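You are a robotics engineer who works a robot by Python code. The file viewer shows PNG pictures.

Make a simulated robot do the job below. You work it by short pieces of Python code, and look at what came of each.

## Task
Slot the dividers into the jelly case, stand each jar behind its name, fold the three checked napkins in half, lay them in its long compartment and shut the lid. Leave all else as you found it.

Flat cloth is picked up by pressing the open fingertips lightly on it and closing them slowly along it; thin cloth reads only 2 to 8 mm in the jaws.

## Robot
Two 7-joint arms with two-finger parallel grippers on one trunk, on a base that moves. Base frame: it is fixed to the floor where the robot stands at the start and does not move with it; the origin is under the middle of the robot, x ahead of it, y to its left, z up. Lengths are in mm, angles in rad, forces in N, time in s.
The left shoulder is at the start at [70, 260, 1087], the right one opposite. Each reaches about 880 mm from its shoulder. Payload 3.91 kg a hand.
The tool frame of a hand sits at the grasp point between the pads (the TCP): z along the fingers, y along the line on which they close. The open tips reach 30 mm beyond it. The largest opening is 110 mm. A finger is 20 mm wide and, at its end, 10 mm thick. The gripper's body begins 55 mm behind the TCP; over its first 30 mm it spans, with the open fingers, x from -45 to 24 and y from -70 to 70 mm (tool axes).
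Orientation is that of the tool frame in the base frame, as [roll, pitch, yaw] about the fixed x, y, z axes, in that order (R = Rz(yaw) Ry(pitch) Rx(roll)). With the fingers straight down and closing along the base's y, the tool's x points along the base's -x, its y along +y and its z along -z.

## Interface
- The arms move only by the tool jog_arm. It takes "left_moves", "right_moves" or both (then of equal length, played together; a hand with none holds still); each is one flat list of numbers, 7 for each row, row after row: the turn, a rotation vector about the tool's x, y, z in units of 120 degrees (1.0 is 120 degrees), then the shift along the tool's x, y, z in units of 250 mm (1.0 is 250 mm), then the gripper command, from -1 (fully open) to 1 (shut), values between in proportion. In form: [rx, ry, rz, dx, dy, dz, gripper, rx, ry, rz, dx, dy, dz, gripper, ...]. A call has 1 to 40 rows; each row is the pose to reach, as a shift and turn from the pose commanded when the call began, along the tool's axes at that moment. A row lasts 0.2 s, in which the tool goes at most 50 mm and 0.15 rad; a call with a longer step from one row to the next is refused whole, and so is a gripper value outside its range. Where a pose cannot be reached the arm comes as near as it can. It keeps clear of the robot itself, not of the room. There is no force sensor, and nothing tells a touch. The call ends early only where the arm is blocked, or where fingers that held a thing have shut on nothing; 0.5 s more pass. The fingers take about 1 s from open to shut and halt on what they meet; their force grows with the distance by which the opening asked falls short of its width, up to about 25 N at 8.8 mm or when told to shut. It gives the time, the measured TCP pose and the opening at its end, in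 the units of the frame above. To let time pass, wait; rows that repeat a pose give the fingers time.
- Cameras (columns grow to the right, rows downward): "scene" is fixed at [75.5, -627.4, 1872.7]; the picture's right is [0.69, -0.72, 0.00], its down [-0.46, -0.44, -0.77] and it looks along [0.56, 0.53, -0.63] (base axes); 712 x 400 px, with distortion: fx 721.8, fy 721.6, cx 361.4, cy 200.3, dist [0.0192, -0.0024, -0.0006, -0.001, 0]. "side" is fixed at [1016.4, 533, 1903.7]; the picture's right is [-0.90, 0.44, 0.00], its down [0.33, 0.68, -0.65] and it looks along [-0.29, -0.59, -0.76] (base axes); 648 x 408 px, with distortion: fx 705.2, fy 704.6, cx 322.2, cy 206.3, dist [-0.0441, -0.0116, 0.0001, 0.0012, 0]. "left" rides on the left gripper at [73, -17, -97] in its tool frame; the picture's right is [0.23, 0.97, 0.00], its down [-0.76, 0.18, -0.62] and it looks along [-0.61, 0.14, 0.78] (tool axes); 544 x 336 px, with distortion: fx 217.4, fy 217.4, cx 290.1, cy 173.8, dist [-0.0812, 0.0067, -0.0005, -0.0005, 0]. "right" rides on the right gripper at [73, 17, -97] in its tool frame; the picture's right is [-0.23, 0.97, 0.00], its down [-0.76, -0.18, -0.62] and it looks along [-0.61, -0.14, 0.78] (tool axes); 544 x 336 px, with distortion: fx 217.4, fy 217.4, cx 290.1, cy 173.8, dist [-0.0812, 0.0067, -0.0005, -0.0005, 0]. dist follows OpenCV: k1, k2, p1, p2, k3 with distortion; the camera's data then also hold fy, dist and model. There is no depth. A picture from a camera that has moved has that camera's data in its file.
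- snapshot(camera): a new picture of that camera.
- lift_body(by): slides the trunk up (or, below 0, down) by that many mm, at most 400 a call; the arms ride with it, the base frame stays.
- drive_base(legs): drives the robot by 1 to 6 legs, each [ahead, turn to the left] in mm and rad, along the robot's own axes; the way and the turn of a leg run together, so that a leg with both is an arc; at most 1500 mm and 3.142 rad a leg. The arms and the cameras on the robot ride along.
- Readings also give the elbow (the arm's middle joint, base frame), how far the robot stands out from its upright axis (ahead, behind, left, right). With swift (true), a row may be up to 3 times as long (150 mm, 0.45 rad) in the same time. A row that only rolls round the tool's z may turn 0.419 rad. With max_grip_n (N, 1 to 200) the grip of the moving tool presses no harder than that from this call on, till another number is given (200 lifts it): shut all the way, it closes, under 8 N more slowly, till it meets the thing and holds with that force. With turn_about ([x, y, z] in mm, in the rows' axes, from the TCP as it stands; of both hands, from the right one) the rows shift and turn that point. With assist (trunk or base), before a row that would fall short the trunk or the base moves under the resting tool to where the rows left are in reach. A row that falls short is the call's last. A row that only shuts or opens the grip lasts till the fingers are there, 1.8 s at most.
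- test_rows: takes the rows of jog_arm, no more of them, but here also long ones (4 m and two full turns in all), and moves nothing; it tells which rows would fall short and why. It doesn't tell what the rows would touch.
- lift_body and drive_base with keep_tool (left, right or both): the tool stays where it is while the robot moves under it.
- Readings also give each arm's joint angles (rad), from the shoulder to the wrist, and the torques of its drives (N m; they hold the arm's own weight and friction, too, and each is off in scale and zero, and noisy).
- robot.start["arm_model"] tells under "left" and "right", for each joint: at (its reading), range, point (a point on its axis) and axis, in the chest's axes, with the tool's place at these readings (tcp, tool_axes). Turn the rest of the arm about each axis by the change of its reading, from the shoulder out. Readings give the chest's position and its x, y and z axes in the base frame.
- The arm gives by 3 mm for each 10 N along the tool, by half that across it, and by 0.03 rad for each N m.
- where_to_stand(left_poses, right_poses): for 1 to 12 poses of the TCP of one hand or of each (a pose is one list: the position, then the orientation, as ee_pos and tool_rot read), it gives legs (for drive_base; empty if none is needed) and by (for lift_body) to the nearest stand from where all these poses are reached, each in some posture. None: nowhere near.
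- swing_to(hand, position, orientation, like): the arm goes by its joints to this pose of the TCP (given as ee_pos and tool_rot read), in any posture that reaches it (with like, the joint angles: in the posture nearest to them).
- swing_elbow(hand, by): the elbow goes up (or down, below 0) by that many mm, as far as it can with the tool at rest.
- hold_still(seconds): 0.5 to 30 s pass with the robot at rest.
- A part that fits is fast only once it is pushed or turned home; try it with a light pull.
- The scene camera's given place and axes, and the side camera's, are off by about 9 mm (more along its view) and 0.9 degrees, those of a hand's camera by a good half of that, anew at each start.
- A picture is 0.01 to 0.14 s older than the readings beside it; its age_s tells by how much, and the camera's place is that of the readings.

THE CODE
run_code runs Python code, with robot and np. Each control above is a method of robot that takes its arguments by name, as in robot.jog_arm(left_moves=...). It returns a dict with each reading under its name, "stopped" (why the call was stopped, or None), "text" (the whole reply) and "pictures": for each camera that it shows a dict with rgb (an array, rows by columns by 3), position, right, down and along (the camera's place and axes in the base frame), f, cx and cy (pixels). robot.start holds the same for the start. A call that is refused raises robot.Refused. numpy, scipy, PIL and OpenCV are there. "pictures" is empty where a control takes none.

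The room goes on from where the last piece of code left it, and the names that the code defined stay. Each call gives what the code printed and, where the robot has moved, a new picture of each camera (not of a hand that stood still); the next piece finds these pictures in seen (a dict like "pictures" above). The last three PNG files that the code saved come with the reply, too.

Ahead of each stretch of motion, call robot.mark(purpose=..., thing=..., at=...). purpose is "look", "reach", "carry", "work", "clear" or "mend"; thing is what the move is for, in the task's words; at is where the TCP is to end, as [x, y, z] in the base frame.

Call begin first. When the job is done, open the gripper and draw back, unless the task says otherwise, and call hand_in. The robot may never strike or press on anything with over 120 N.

Request:
begin()

```text
The code runs in /workdir/runs/start0.
clock: 0.0
left_ee_pos: [516.4, 108.9, 1146.7]
left_tool_rot: [-3.14, -0.002, 3.142]
left_gripper_width: 110.0
left_joint angles: [2.506, 0.079, -2.147, 1.395, -1.339, 0.995, 2.723]
left_joint torques: [20.38, 1.38, 2.49, -5.2, -0.39, 0.34, -0.08]
left_elbow: [309.0, 264.0, 1382.0]
right_ee_pos: [335.5, -192.4, 1137.6]
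right_tool_rot: [3.138, 0.002, 3.142]
right_gripper_width: 110.0
right_joint angles: [2.525, 0.56, -1.571, 2.208, -1.459, 0.948, -3.007]
right_joint torques: [12.25, -3.33, 4.38, -5.66, 0.25, 0.0, 0.05]
right_elbow: [265.0, -435.0, 1362.0]
trunk travel left (down, up): [-597.0, 343.0]
robot x, y, heading: [-3.4, -1.2, -0.0]
stands out: [570.0, 280.0, 340.0, 500.0]
chest position: [0.2, -0.1, 1086.9]
chest axes: [[1.0, 0.0, -0.0001], [0.0, 1.0, 0.0001], [0.0001, -0.0001, 1.0]]
at 0 s; pictures: scene, right, left, side
```

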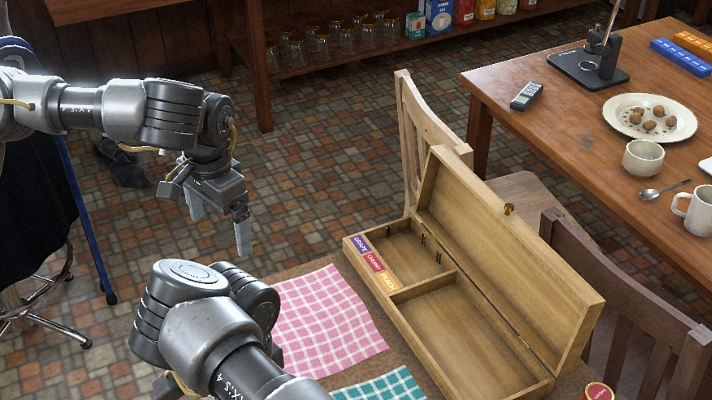

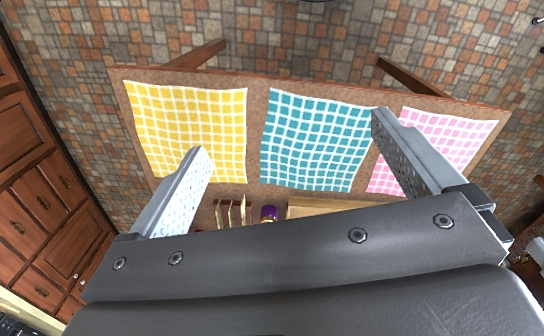

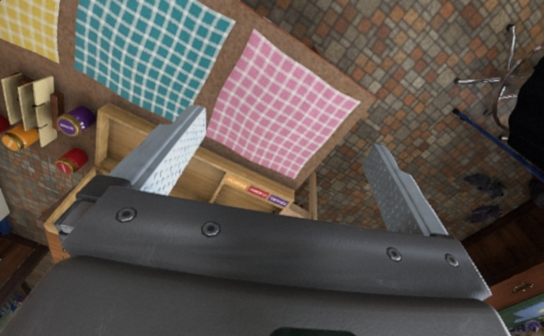

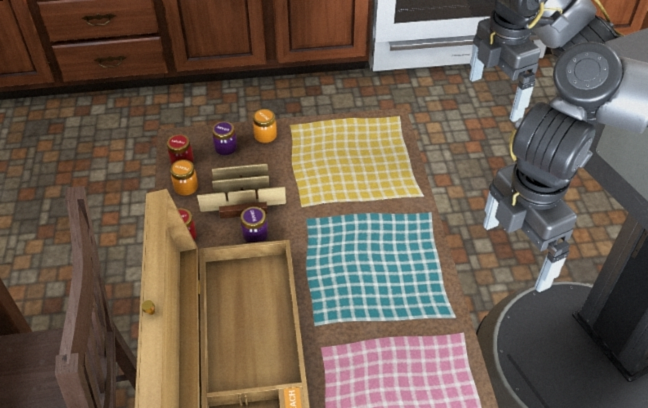

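```python
import numpy as np, cv2, json
from PIL import Image
print(robot.start.keys())
P=robot.start['pictures']
for k,v in P.items():
    print(k,{a:(b if a!='rgb' else b.shape) for a,b in v.items()})
print(robot.start['arm_model'])
def up(img,box,s,name):
    x0,y0,x1,y1=box
    im=Image.fromarray(img[y0:y1,x0:x1]).resize(((x1-x0)*s,(y1-y0)*s),Image.BICUBIC); im.save(name)
up(P['side']['rgb'],(130,90,330,290),5,'a.png')
up(P['scene']['rgb'],(320,130,640,400),4,'b.png')
up(P['left']['rgb'],(0,0,380,260),3,'c.png')
```

```text
dict_keys(['stopped', 'text', 'clock', 'left_ee_pos', 'left_tool_rot', 'left_gripper_width', 'left_joint angles', 'left_joint torques', 'left_elbow', 'right_ee_pos', 'right_tool_rot', 'right_gripper_width', 'right_joint angles', 'right_joint torques', 'right_elbow', 'trunk travel left (down, up)', 'robot x, y, heading', 'stands out', 'chest position', 'chest axes', 'pictures', 'arm_model'])
scene {'position': array([  75.5, -627.4, 1872.7]), 'right': array([ 0.6896, -0.7242,  0.    ]), 'down': array([-0.4586, -0.4367, -0.7739]), 'along': array([ 0.5605,  0.5337, -0.6333]), 'f': 721.8, 'cx': 361.4, 'cy': 200.3, 'fy': 721.6, 'dist': array([ 0.0192, -0.0024, -0.0006, -0.001 ,  0.    ]), 'model': 'radial', 'age_s': 0.12, 'rgb': (400, 712, 3)}
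right {'position': array([ 262.6, -175.8, 1234.2]), 'right': array([0.2269, 0.9739, 0.0045]), 'down': array([ 0.7604, -0.1801,  0.624 ]), 'along': array([ 0.6085, -0.1382, -0.7814]), 'f': 217.4, 'cx': 290.1, 'cy': 173.8, 'fy': 217.4, 'dist': array([-0.0812,  0.0067, -0.0005, -0.0005,  0.    ]), 'model': 'radial', 'age_s': 0.094, 'rgb': (336, 544, 3)}
left {'position': array([ 443.8,   92. , 1243.6]), 'right': array([-2.283e-01,  9.736e-01, -3.000e-04]), 'down': array([0.7617, 0.1788, 0.6227]), 'along': array([ 0.6064,  0.1419, -0.7824]), 'f': 217.4, 'cx': 290.1, 'cy': 173.8, 'fy': 217.4, 'dist': array([-0.0812,  0.0067, -0.0005, -0.0005,  0.    ]), 'model': 'radial', 'age_s': 0.12, 'rgb': (336, 544, 3)}
side {'position': array([1016.4,  533. , 1903.7]), 'right': array([-0.8994,  0.4372,  0.    ]), 'down': array([ 0.3306,  0.6802, -0.6542]), 'along': array([-0.286 , -0.5884, -0.7563]), 'f': 705.2, 'cx': 322.2, 'cy': 206.3, 'fy': 704.6, 'dist': array([-0.0441, -0.0116,  0.0001,  0.0012,  0.    ]), 'model': 'radial', 'age_s': 0.112, 'rgb': (408, 648, 3)}
{'left': {'at': [2.50647, 0.07854, -2.14606, 1.39469, -1.33797, 0.99397, 2.72236], 'range': [[-1.15192, 2.96706], [-0.40143, 2.56563], [-2.56563, 2.56563], [0.03491, 2.51327], [-1.46608, 1.46608], [-2.00713, 2.00713], [-3.00197, 3.00197]], 'point': [[69.9, 187.9, 0.1], [69.9, 260.2, 0.1], [137.0, 269.1, 91.2], [308.4, 264.0, 295.4], [456.9, 83.0, 292.4], [516.2, 109.4, 250.0], [516.2, 109.3, 195.0]], 'axis': [[0.0, -1.0, 0.0001], [-0.8051, 0.0, 0.5932], [-0.5913, -0.0785, -0.8026], [0.6502, 0.5423, -0.5321], [-0.4986, -0.2239, -0.8374], [-0.4078, 0.9131, -0.0013], [0.0008, 0.0018, 1.0]], 'slides': [False, False, False, False, False, False, False], 'tcp': [516.1, 109.1, 60.0], 'tool_axes': [[-1.0, -0.0008, 0.0008], [-0.0008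, 1.0, -0.0018], [-0.0008, -0.0018, -1.0]]}, 'right': {'at': [2.52514, 0.56095, -1.5708, 2.20732, -1.45997, 0.94841, -3.0079], 'range': [[-1.15192, 2.96706], [-0.40143, 2.56563], [-2.56563, 2.56563], [0.03491, 2.51327], [-1.46608, 1.46608], [-2.00713, 2.00713], [-3.00197, 3.00197]], 'point': [[69.9, -187.7, 0.1], [69.9, -260.1, 0.1], [125.4, -320.4, 78.6], [264.6, -435.1, 275.1], [272.3, -201.3, 286.0], [334.8, -192.8, 240.9], [334.9, -192.6, 185.9]], 'axis': [[0.0, -1.0, 0.0001], [0.8161, 0.0, -0.578], [0.4894, -0.5319, 0.6911], [-0.816, 0.0001, 0.578], [0.5763, 0.0756, 0.8137], [-0.1336, 0.991, 0.0026], [0.0017, 0.0029, -1.0]], 'slides': [False, False, False, False, False, False, False], 'tcp': [335.2, -192.2, 50.9], 'tool_axes': [[-1.0, -0.0003, -0.0017], [-0.0003, 1.0, 0.0029], [0.0017, 0.0029, -1.0]]}}
at 0 s; pictures: a.png, b.png, c.png
```

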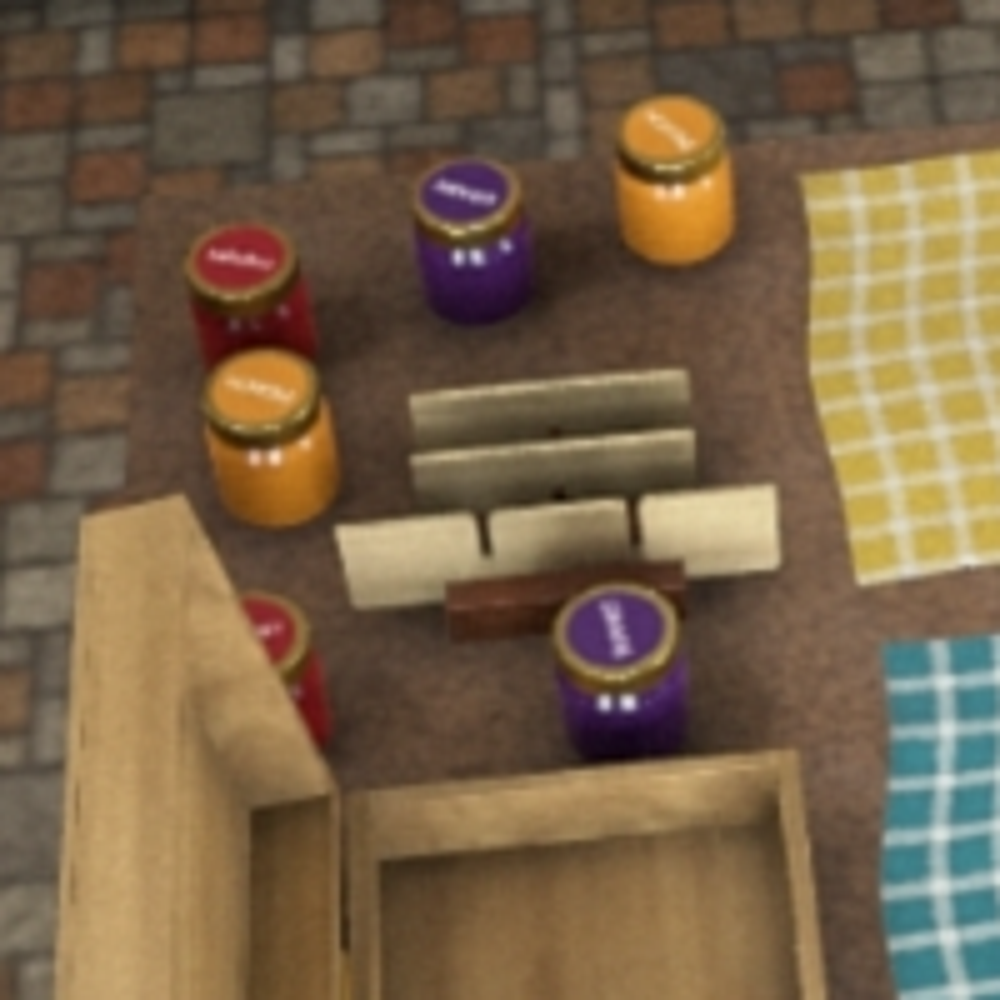

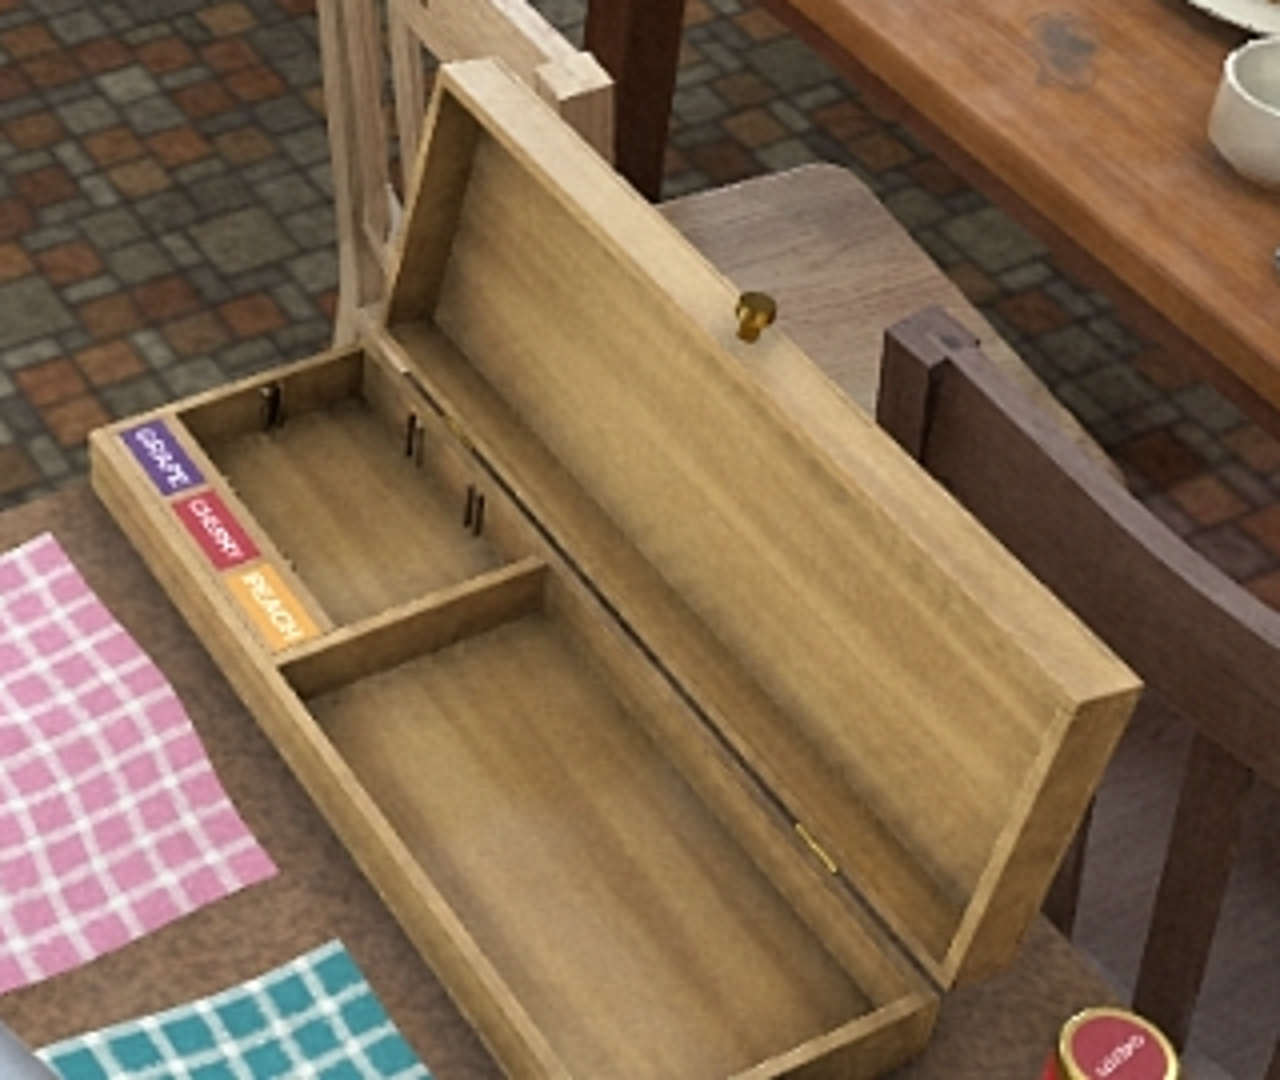

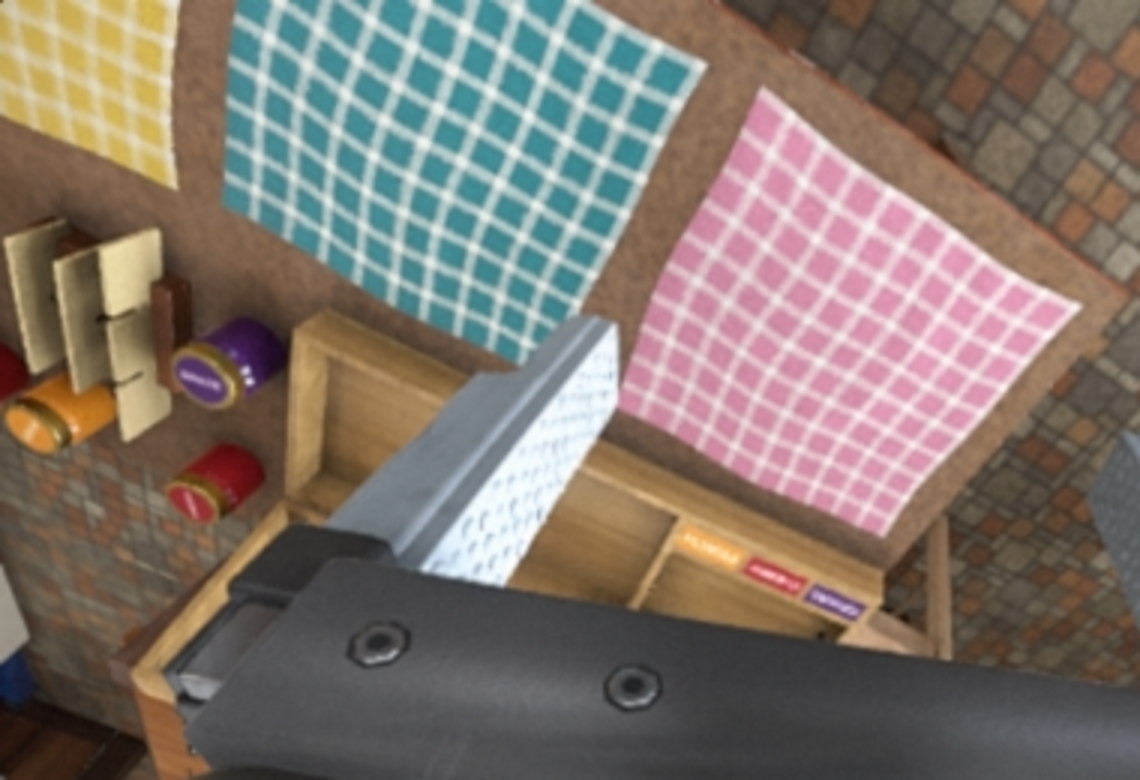

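```python
from PIL import ImageDraw
from scipy.spatial.transform import Rotation as Rot
from scipy.optimize import least_squares
def camR(c): 
    M=np.array([c['right'],c['down'],c['along']],float)
    u,s,vt=np.linalg.svd(M); return u@vt
def Kmat(c): return np.array([[c['f'],0,c['cx']],[0,c.get('fy',c['f']),c['cy']],[0,0,1.]])
def proj(c,X):
    X=np.atleast_2d(np.array(X,float)); Y=(X-c['position'])@camR(c).T
    x=Y[:,0]/Y[:,2]; y=Y[:,1]/Y[:,2]; k1,k2,p1,p2,k3=c['dist']; r2=x*x+y*y
    g=1+k1*r2+k2*r2*r2+k3*r2**3
    xd=x*g+2*p1*x*y+p2*(r2+2*x*x); yd=y*g+p1*(r2+2*y*y)+2*p2*x*y
    return np.stack([c['f']*xd+c['cx'],c.get('fy',c['f'])*yd+c['cy']],1)
def ray(c,uv):
    uv=np.atleast_2d(np.array(uv,float))
    n=cv2.undistortPointsIter(uv.reshape(-1,1,2),Kmat(c),np.array(c['dist'],float),None,None,(cv2.TERM_CRITERIA_COUNT|cv2.TERM_CRITERIA_EPS,100,1e-10)).reshape(-1,2)
    d=np.c_[n,np.ones(len(n))]@camR(c); return d/np.linalg.norm(d,axis=1,keepdims=True)
def onz(c,uv,z):
    d=ray(c,uv); t=(z-c['position'][2])/d[:,2]; return c['position']+d*t[:,None]
def tri(obs):
    A=np.zeros((3,3));b=np.zeros(3)
    for c,uv in obs:
        d=ray(c,uv)[0]; M=np.eye(3)-np.outer(d,d); A+=M; b+=M@c['position']
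    X=np.linalg.solve(A,b)
    return X,[np.round(proj(c,X)[0]-uv,1) for c,uv in obs]
def zoom(c,box,s,name,pts=None,lines=None,step=10,grid=True):
    img=c['rgb'] if isinstance(c,dict) else c
    x0,y0,x1,y1=box
    im=Image.fromarray(img).crop(box).resize(((x1-x0)*s,(y1-y0)*s),Image.BICUBIC); d=ImageDraw.Draw(im)
    T=lambda u,v:((u-x0+.5)*s,(v-y0+.5)*s)
    if grid:
      for u in range((x0//step+1)*step,x1,step):
        a=T(u,0)[0]; d.line([(a,0),(a,8)],fill=(0,255,0)); d.text((a+2,8),str(u),fill=(0,255,0))
        for v in range((y0//step+1)*step,y1,step):
            b=T(u,v)[1]; d.point([(a,b),(a+1,b),(a-1,b),(a,b+1),(a,b-1)],fill=(0,255,0))
      for v in range((y0//step+1)*step,y1,step):
        b=T(0,v)[1]; d.line([(0,b),(8,b)],fill=(0,255,0)); d.text((10,b-5),str(v),fill=(0,255,0))
    if pts is not None:
        for p in pts:
            a,b=T(*p); d.ellipse([a-3,b-3,a+3,b+3],outline=(0,255,255))
    if lines is not None:
        for L in lines:
            d.line([T(*p) for p in L],fill=(0,255,255),width=1)
    im.save(name)
P0={k:dict(v) for k,v in P.items()}
zoom(P0['side'],(130,95,320,255),7,'a.png')
zoom(P0['side'],(130,220,490,408),4,'b.png',step=20)
zoom(P0['right'],(100,50,520,250),3,'c.png',step=20)
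```

```text
at 0 s; pictures: a.png, b.png, c.png
```

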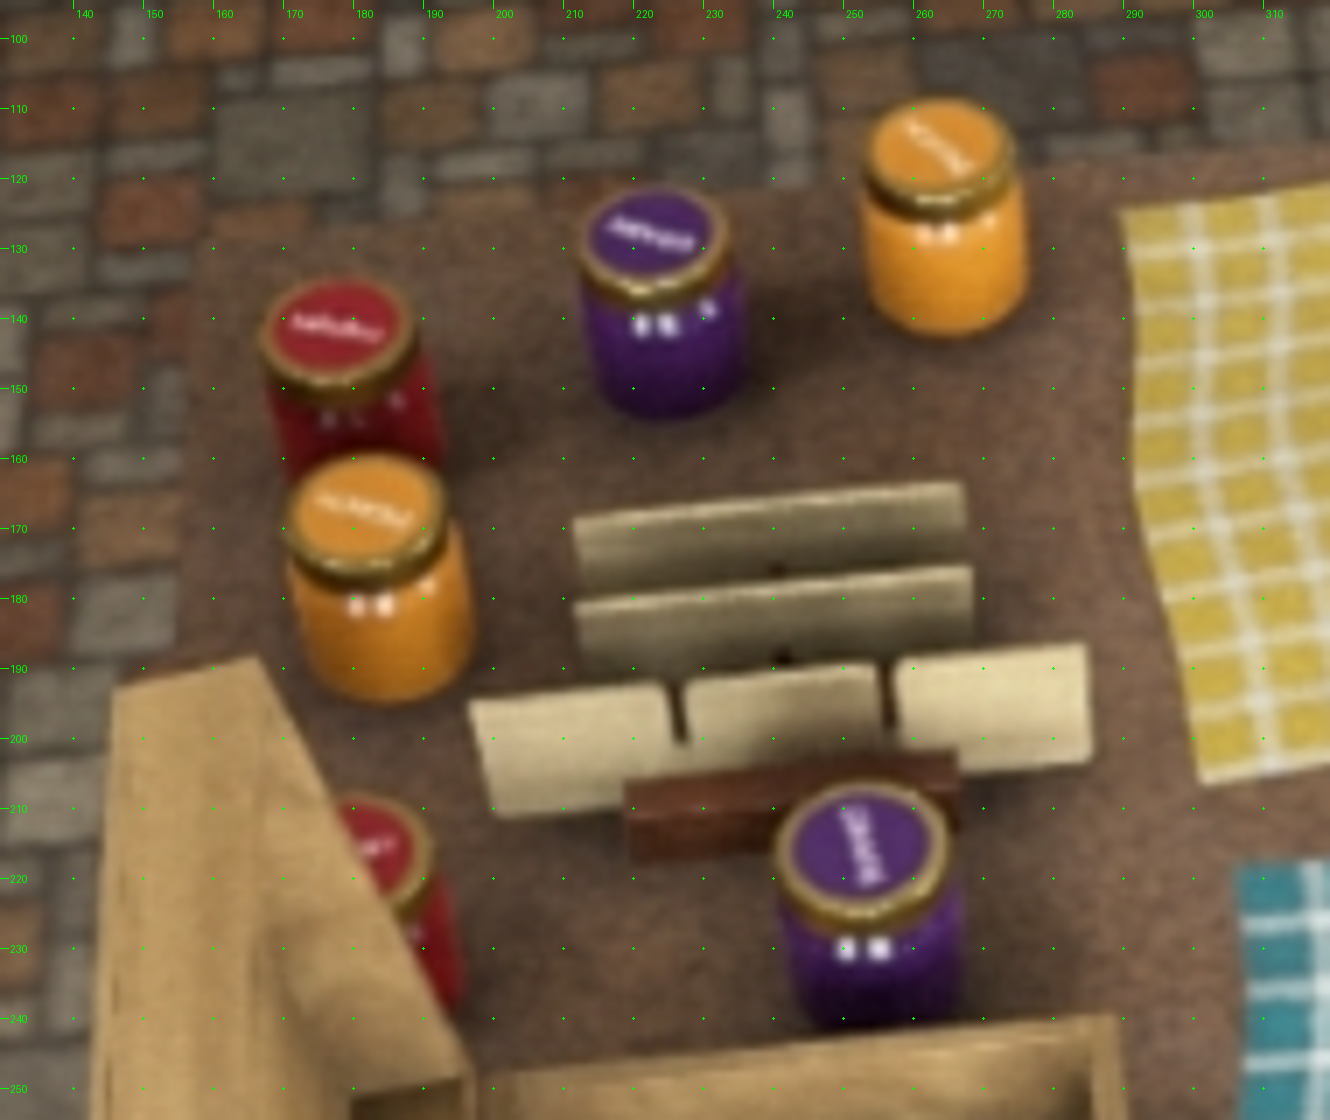

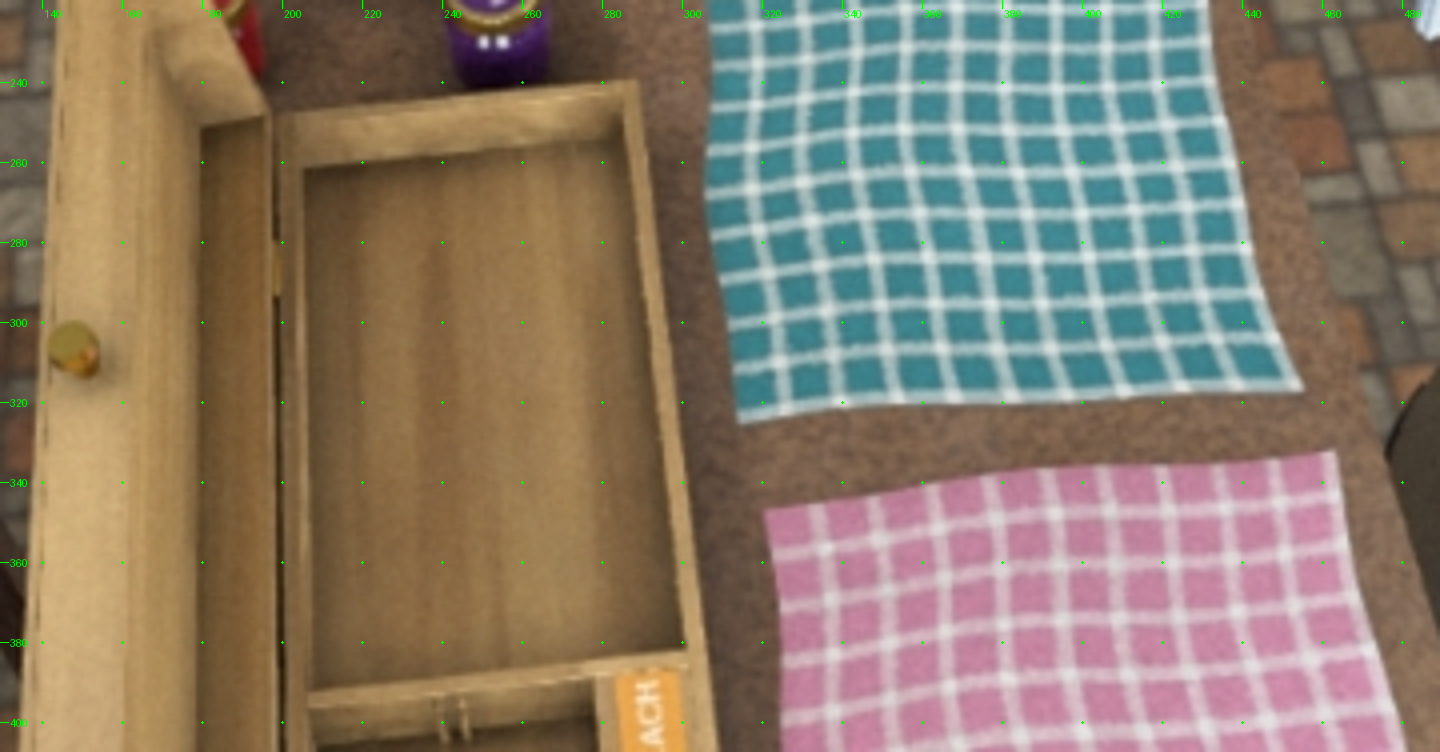

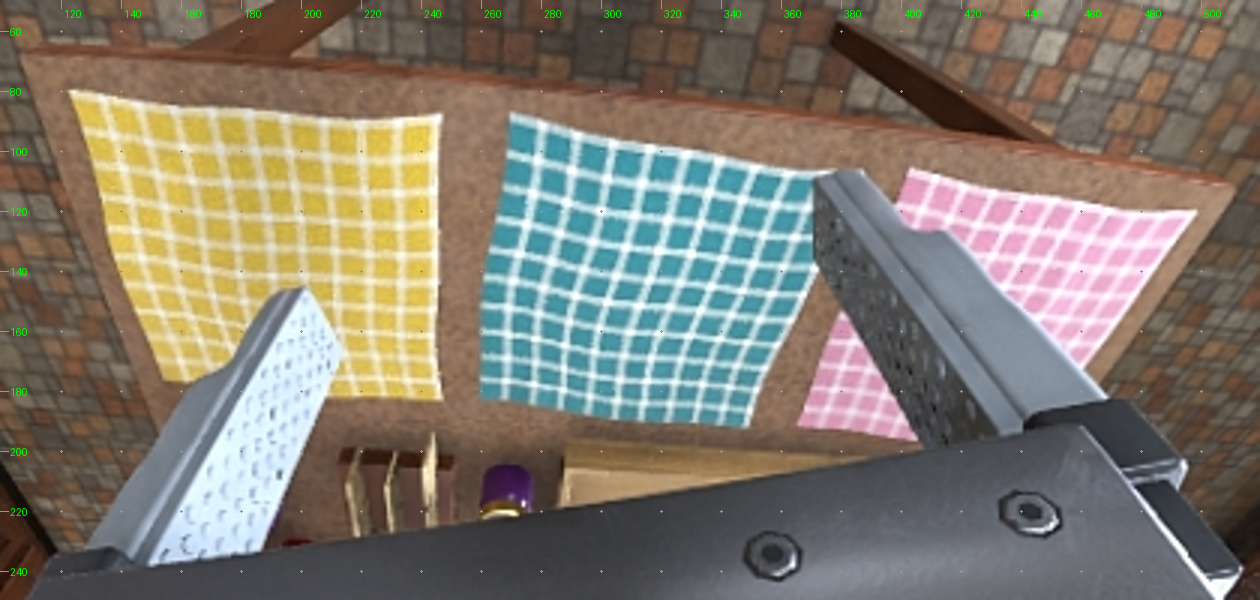

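```python
zoom(P0['scene'],(260,200,480,400),6,'a.png')
zoom(P0['scene'],(420,130,640,400),5,'b.png')
zoom(P0['left'],(0,0,380,230),4,'c.png',step=20)
```

```text
at 0 s; pictures: a.png, b.png, c.png
```

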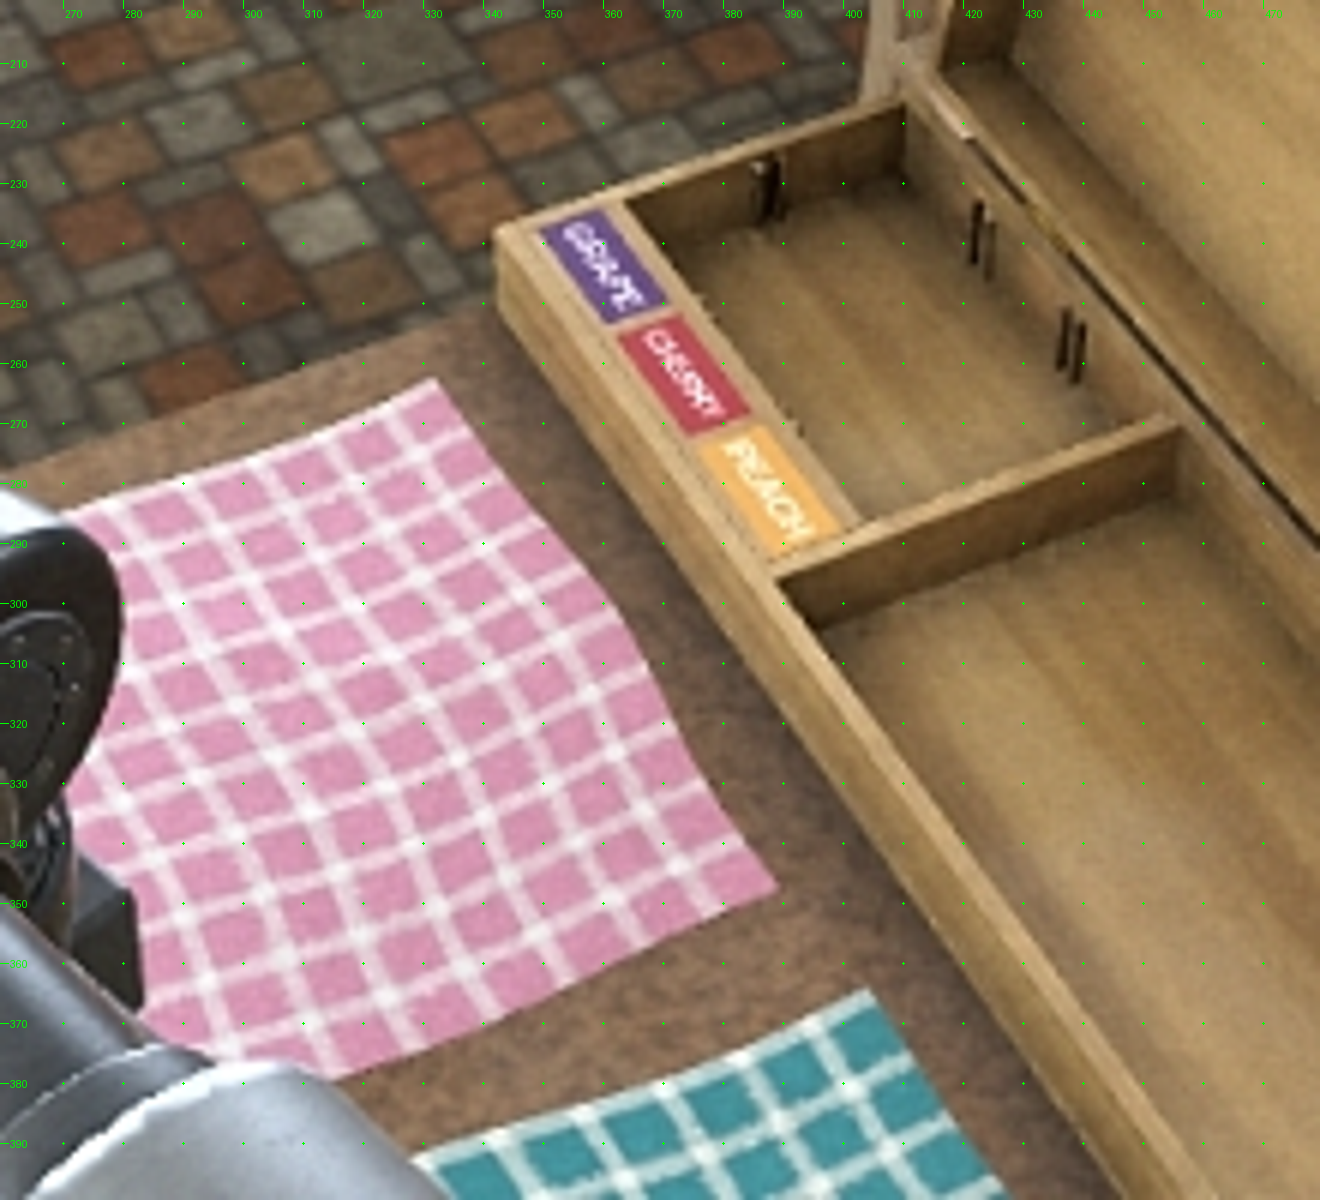

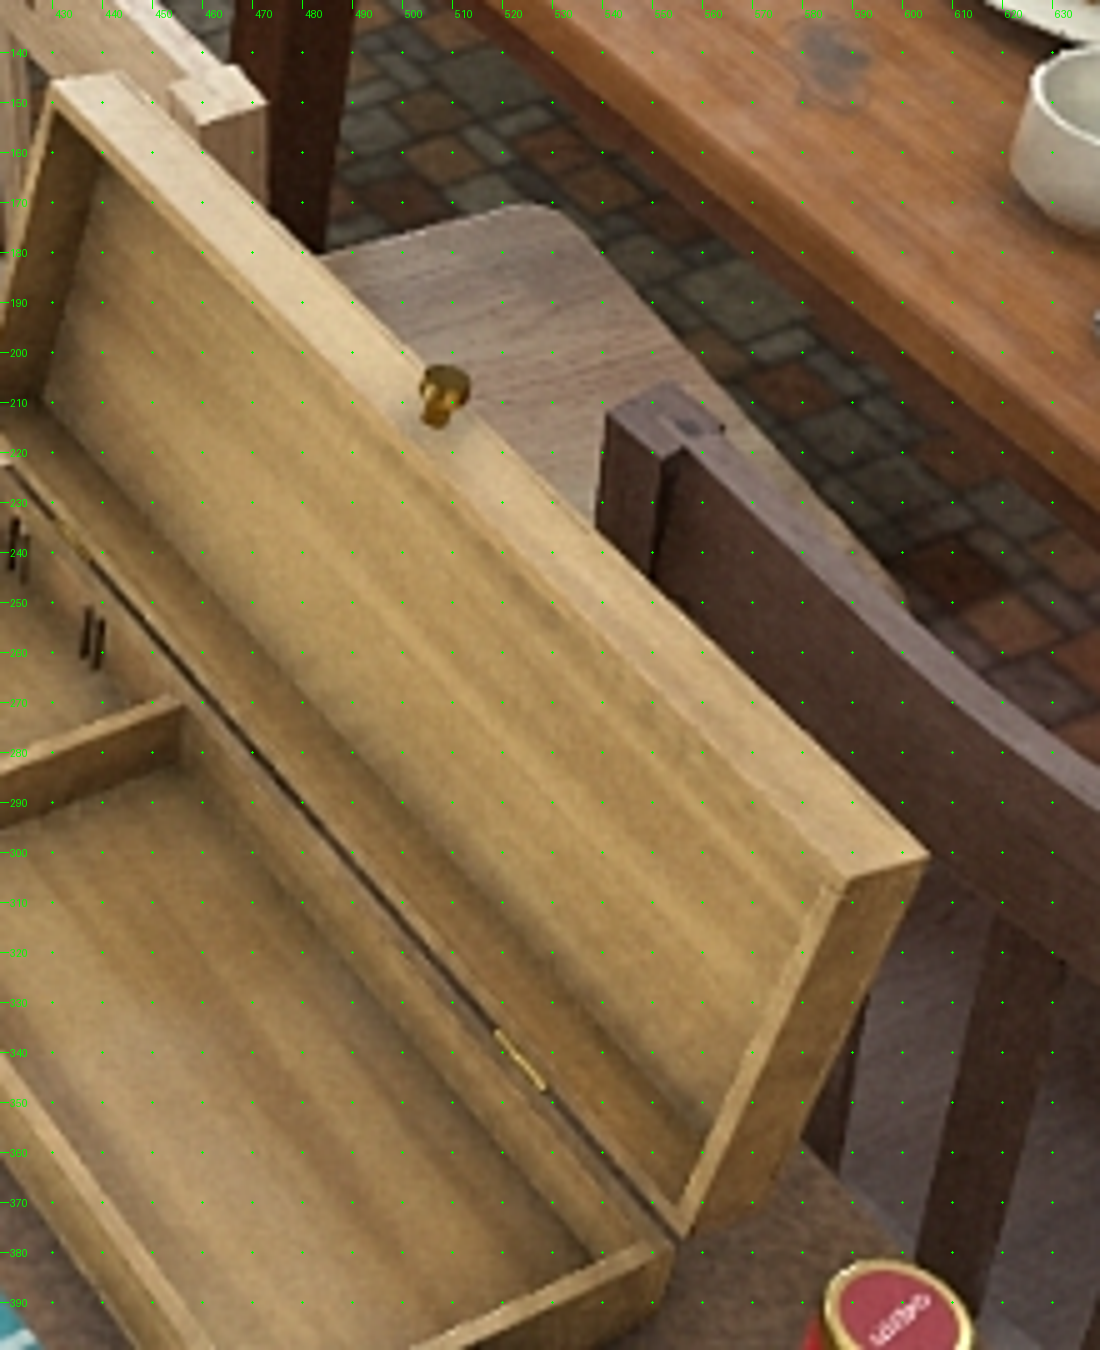

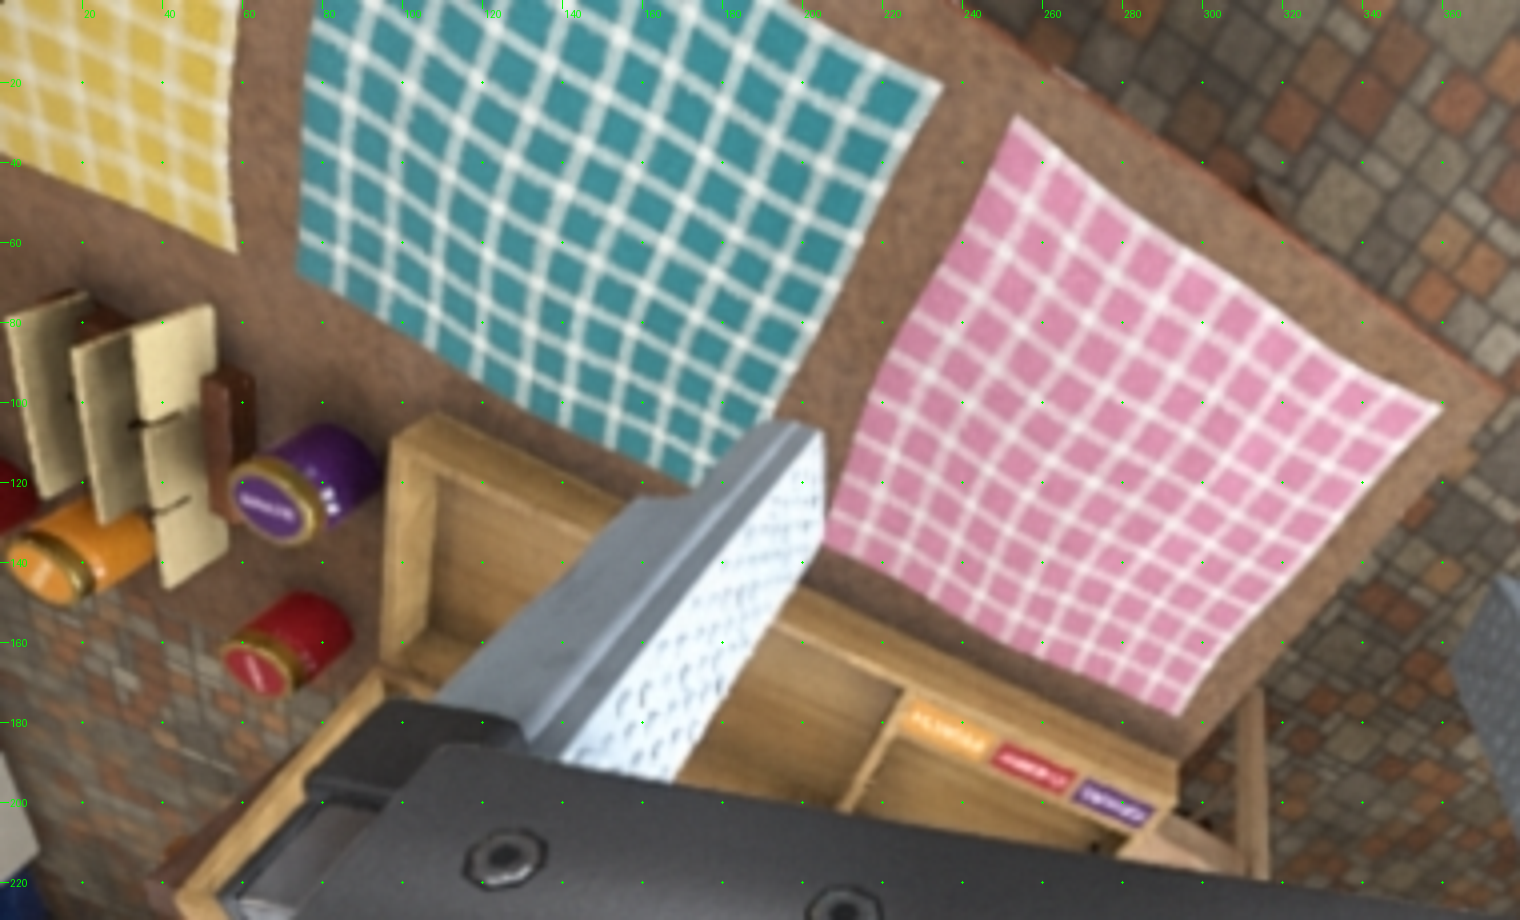

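```python
obs0={
'side':dict(tFL=(314.75,325.5),tNL=(455.5,317.25),pFR=(320.75,347),pNR=(463.25,332),cNR=(289.25,239.5),knob=(147.75,305.75),yFR=(289.4,124.4),yFL=(301.1,206.8),tFR=(306.1,217.8),lidRb=(166.4,188.1),lidRt=(145.9,193.1),LF=(196.5,194.8),LN=(284.6,186.6),S1F=(211.5,180.6),S1N=(268.4,175.4),S2F=(211.4,168.5),S2N=(266.9,163.4),G1=(252.6,215.2),P1=(181.9,167.4)),
'left':dict(yFL=(58.75,63),tFR=(73.5,67.75),tNL=(235.5,21),pNR=(253.5,28),pNL=(360.5,101.25),pFL=(294.25,178.75),cNR=(97.5,109.5),cNL=(293.5,198.75),LN=(32.25,81.5),LF=(41,147),S1N=(17.5,86.25),S1F=(24.75,130.5),S2N=(1.5,78),S2F=(10.25,124.25),G1=(66.5,125.75),P1=(10,142.5),C1=(63.25,167)),
'right':dict(yNL=(247.2,87.5),yFL=(246.8,182.8),yFR=(153.5,176.2),tFR=(259.8,182.2),tFL=(349.5,192.2),pNR=(402.5,105.5),pNL=(498.8,119.8),pFR=(365.2,191.8),yNR=(122.5,79.5),tNR=(269.8,87.2)),
'scene':dict(pFL=(331.8,262.3),pFR=(389.3,347.2),tFL=(404,364.2),cNL=(341.8,238),lidRb=(588.9,305.3),lidRt=(605.5,300.5),knob=(508.9,205.1),C1=(599.3,392.5))}
names=sorted({n for o in obs0.values() for n in o})
for n in names:
    o=[(P0[k],np.array(obs0[k][n])) for k in obs0 if n in obs0[k]]
    if len(o)>1:
        X,r=tri(o); print(n,X.round(1),r)
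zoom(P0['side'],(370,100,470,230),7,'a.png')
```

```text
C1 [ 881.7 -409.4  840.3] [array([-0.2,  3.9]), array([-2.3,  5.5])]
G1 [ 743.7 -347.8  830.1] [array([-0.3, -2.4]), array([2.6, 0. ])]
LF [ 825.7 -452.4  825.7] [array([-0.2, -2.1]), array([ 2.2, -0. ])]
LN [ 652.6 -394.8  826. ] [array([-0.1, -2.6]), array([3.3, 0.4])]
P1 [ 827.9 -538.   828.8] [array([-0. , -2.2]), array([2.5, 0. ])]
S1F [ 783.7 -477.2  825.1] [array([-0.1, -2.2]), array([2.4, 0.1])]
S1N [ 670.  -439.7  824.6] [array([-0. , -2.3]), array([3.1, 0.4])]
S2F [ 772.  -509.1  826.7] [array([-0. , -2.2]), array([2.5, 0.1])]
S2N [ 658.3 -475.2  822.5] [array([ 0. , -2.2]), array([3. , 0.4])]
cNL [885.  206.4 803.4] [array([0.3, 3.5]), array([-1.3,  4.5])]
cNR [ 698.2 -273.1  812.5] [array([-0.6, -2.6]), array([ 2.9, -0. ])]
knob [1006.8 -107.3 1011. ] [array([-6. , -2.8]), array([-5.,  2.])]
lidRb [ 904.  -339.   994.6] [array([-3.9, -2.1]), array([-4.5,  1.8])]
lidRt [ 939.3 -350.9  987. ] [array([-4. , -2.1]), array([-4.5,  1.9])]
pFL [841.6 197.1 766.7] [array([-0.1,  3.6]), array([-2. ,  4.4])]
pFR [746.2 -51.  774.5] [array([-5.3, -1.6]), array([2.3, 1.7]), array([-4.3,  5.2])]
pNL [574.2 281.8 772.4] [array([-0.6,  0.4]), array([ 0.5, -0.5])]
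pNR [489.   34.9 768. ] [array([-2.5, -1.7]), array([1.5, 0.6]), array([ 0.9, -1.5])]
tFL [736.1 -97.1 774. ] [array([-5.1, -1.8]), array([2.2, 1.5]), array([-4.3,  5.1])]
tFR [ 631.3 -343.9  769.9] [array([-1.5, -2.9]), array([1.7, 0.1]), array([ 1.1, -1. ])]
tNL [482.5   1.3 765.2] [array([-1.9, -1.5]), array([ 2.3, -0.6])]
yFL [ 626.9 -380.2  766.9] [array([-1.8, -3.4]), array([ 1.6, -0.1]), array([ 1.5, -1.2])]
yFR [ 541.7 -628.7  766.7] [array([-1.1, -3.3]), array([ 2.7, -1.7])]
at 0 s; pictures: a.png
```

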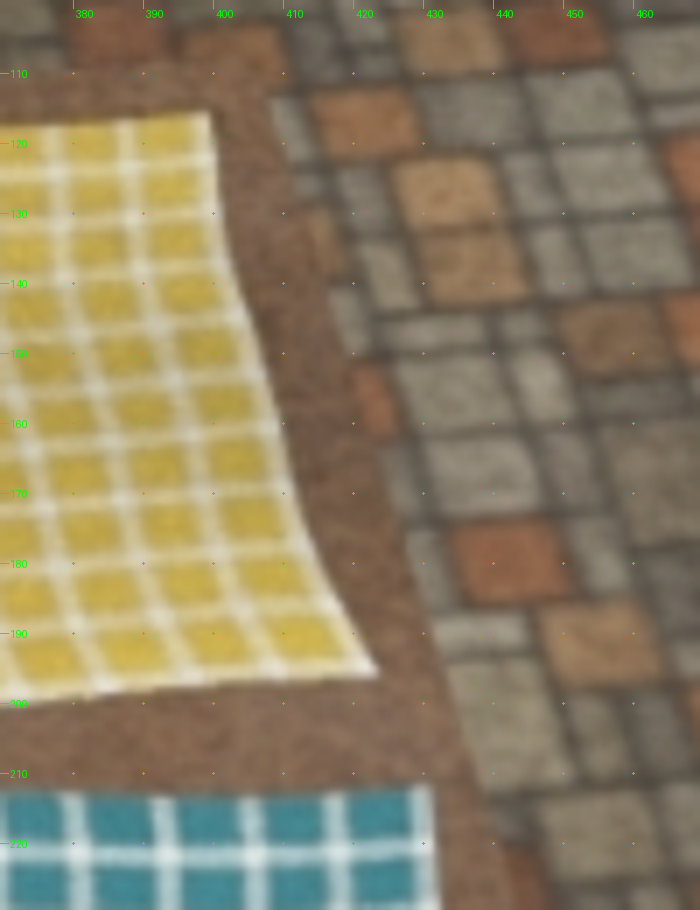

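```python
obs0['side'].update(yNR=(399.4,115.5),yNL=(423.5,196.4),tNR=(431.1,211.9))
def Rm(rpy): return Rot.from_euler('xyz',rpy).as_matrix()
def pose(r,h): return np.array(r[h+'_ee_pos'],float),Rm(r[h+'_tool_rot'])
def fing_lines(p,R,w):
    L=[]
    for s in(1,-1):
        q=[(-10,s*w/2,30),(10,s*w/2,30),(10,s*(w/2+10),30),(-10,s*(w/2+10),30),(-10,s*w/2,30)]
        L.append(p+np.array(q)@R.T)
        for x in(-10,10): L.append(p+np.array([(x,s*w/2,30),(x,s*w/2,-20)])@R.T)
    return L
S=robot.start
FL=fing_lines(*pose(S,'left'),110);FR=fing_lines(*pose(S,'right'),110)
zoom(P0['side'],(455,40,585,300),5,'a.png',lines=[proj(P0['side'],l) for l in FL+FR])
zoom(P0['scene'],(160,170,280,270),8,'b.png',lines=[proj(P0['scene'],l) for l in FL+FR])
zoom(P0['left'],(150,90,430,230),5,'c.png',lines=[proj(P0['left'],l) for l in FL])
```

```text
at 0 s; pictures: a.png, b.png, c.png
```

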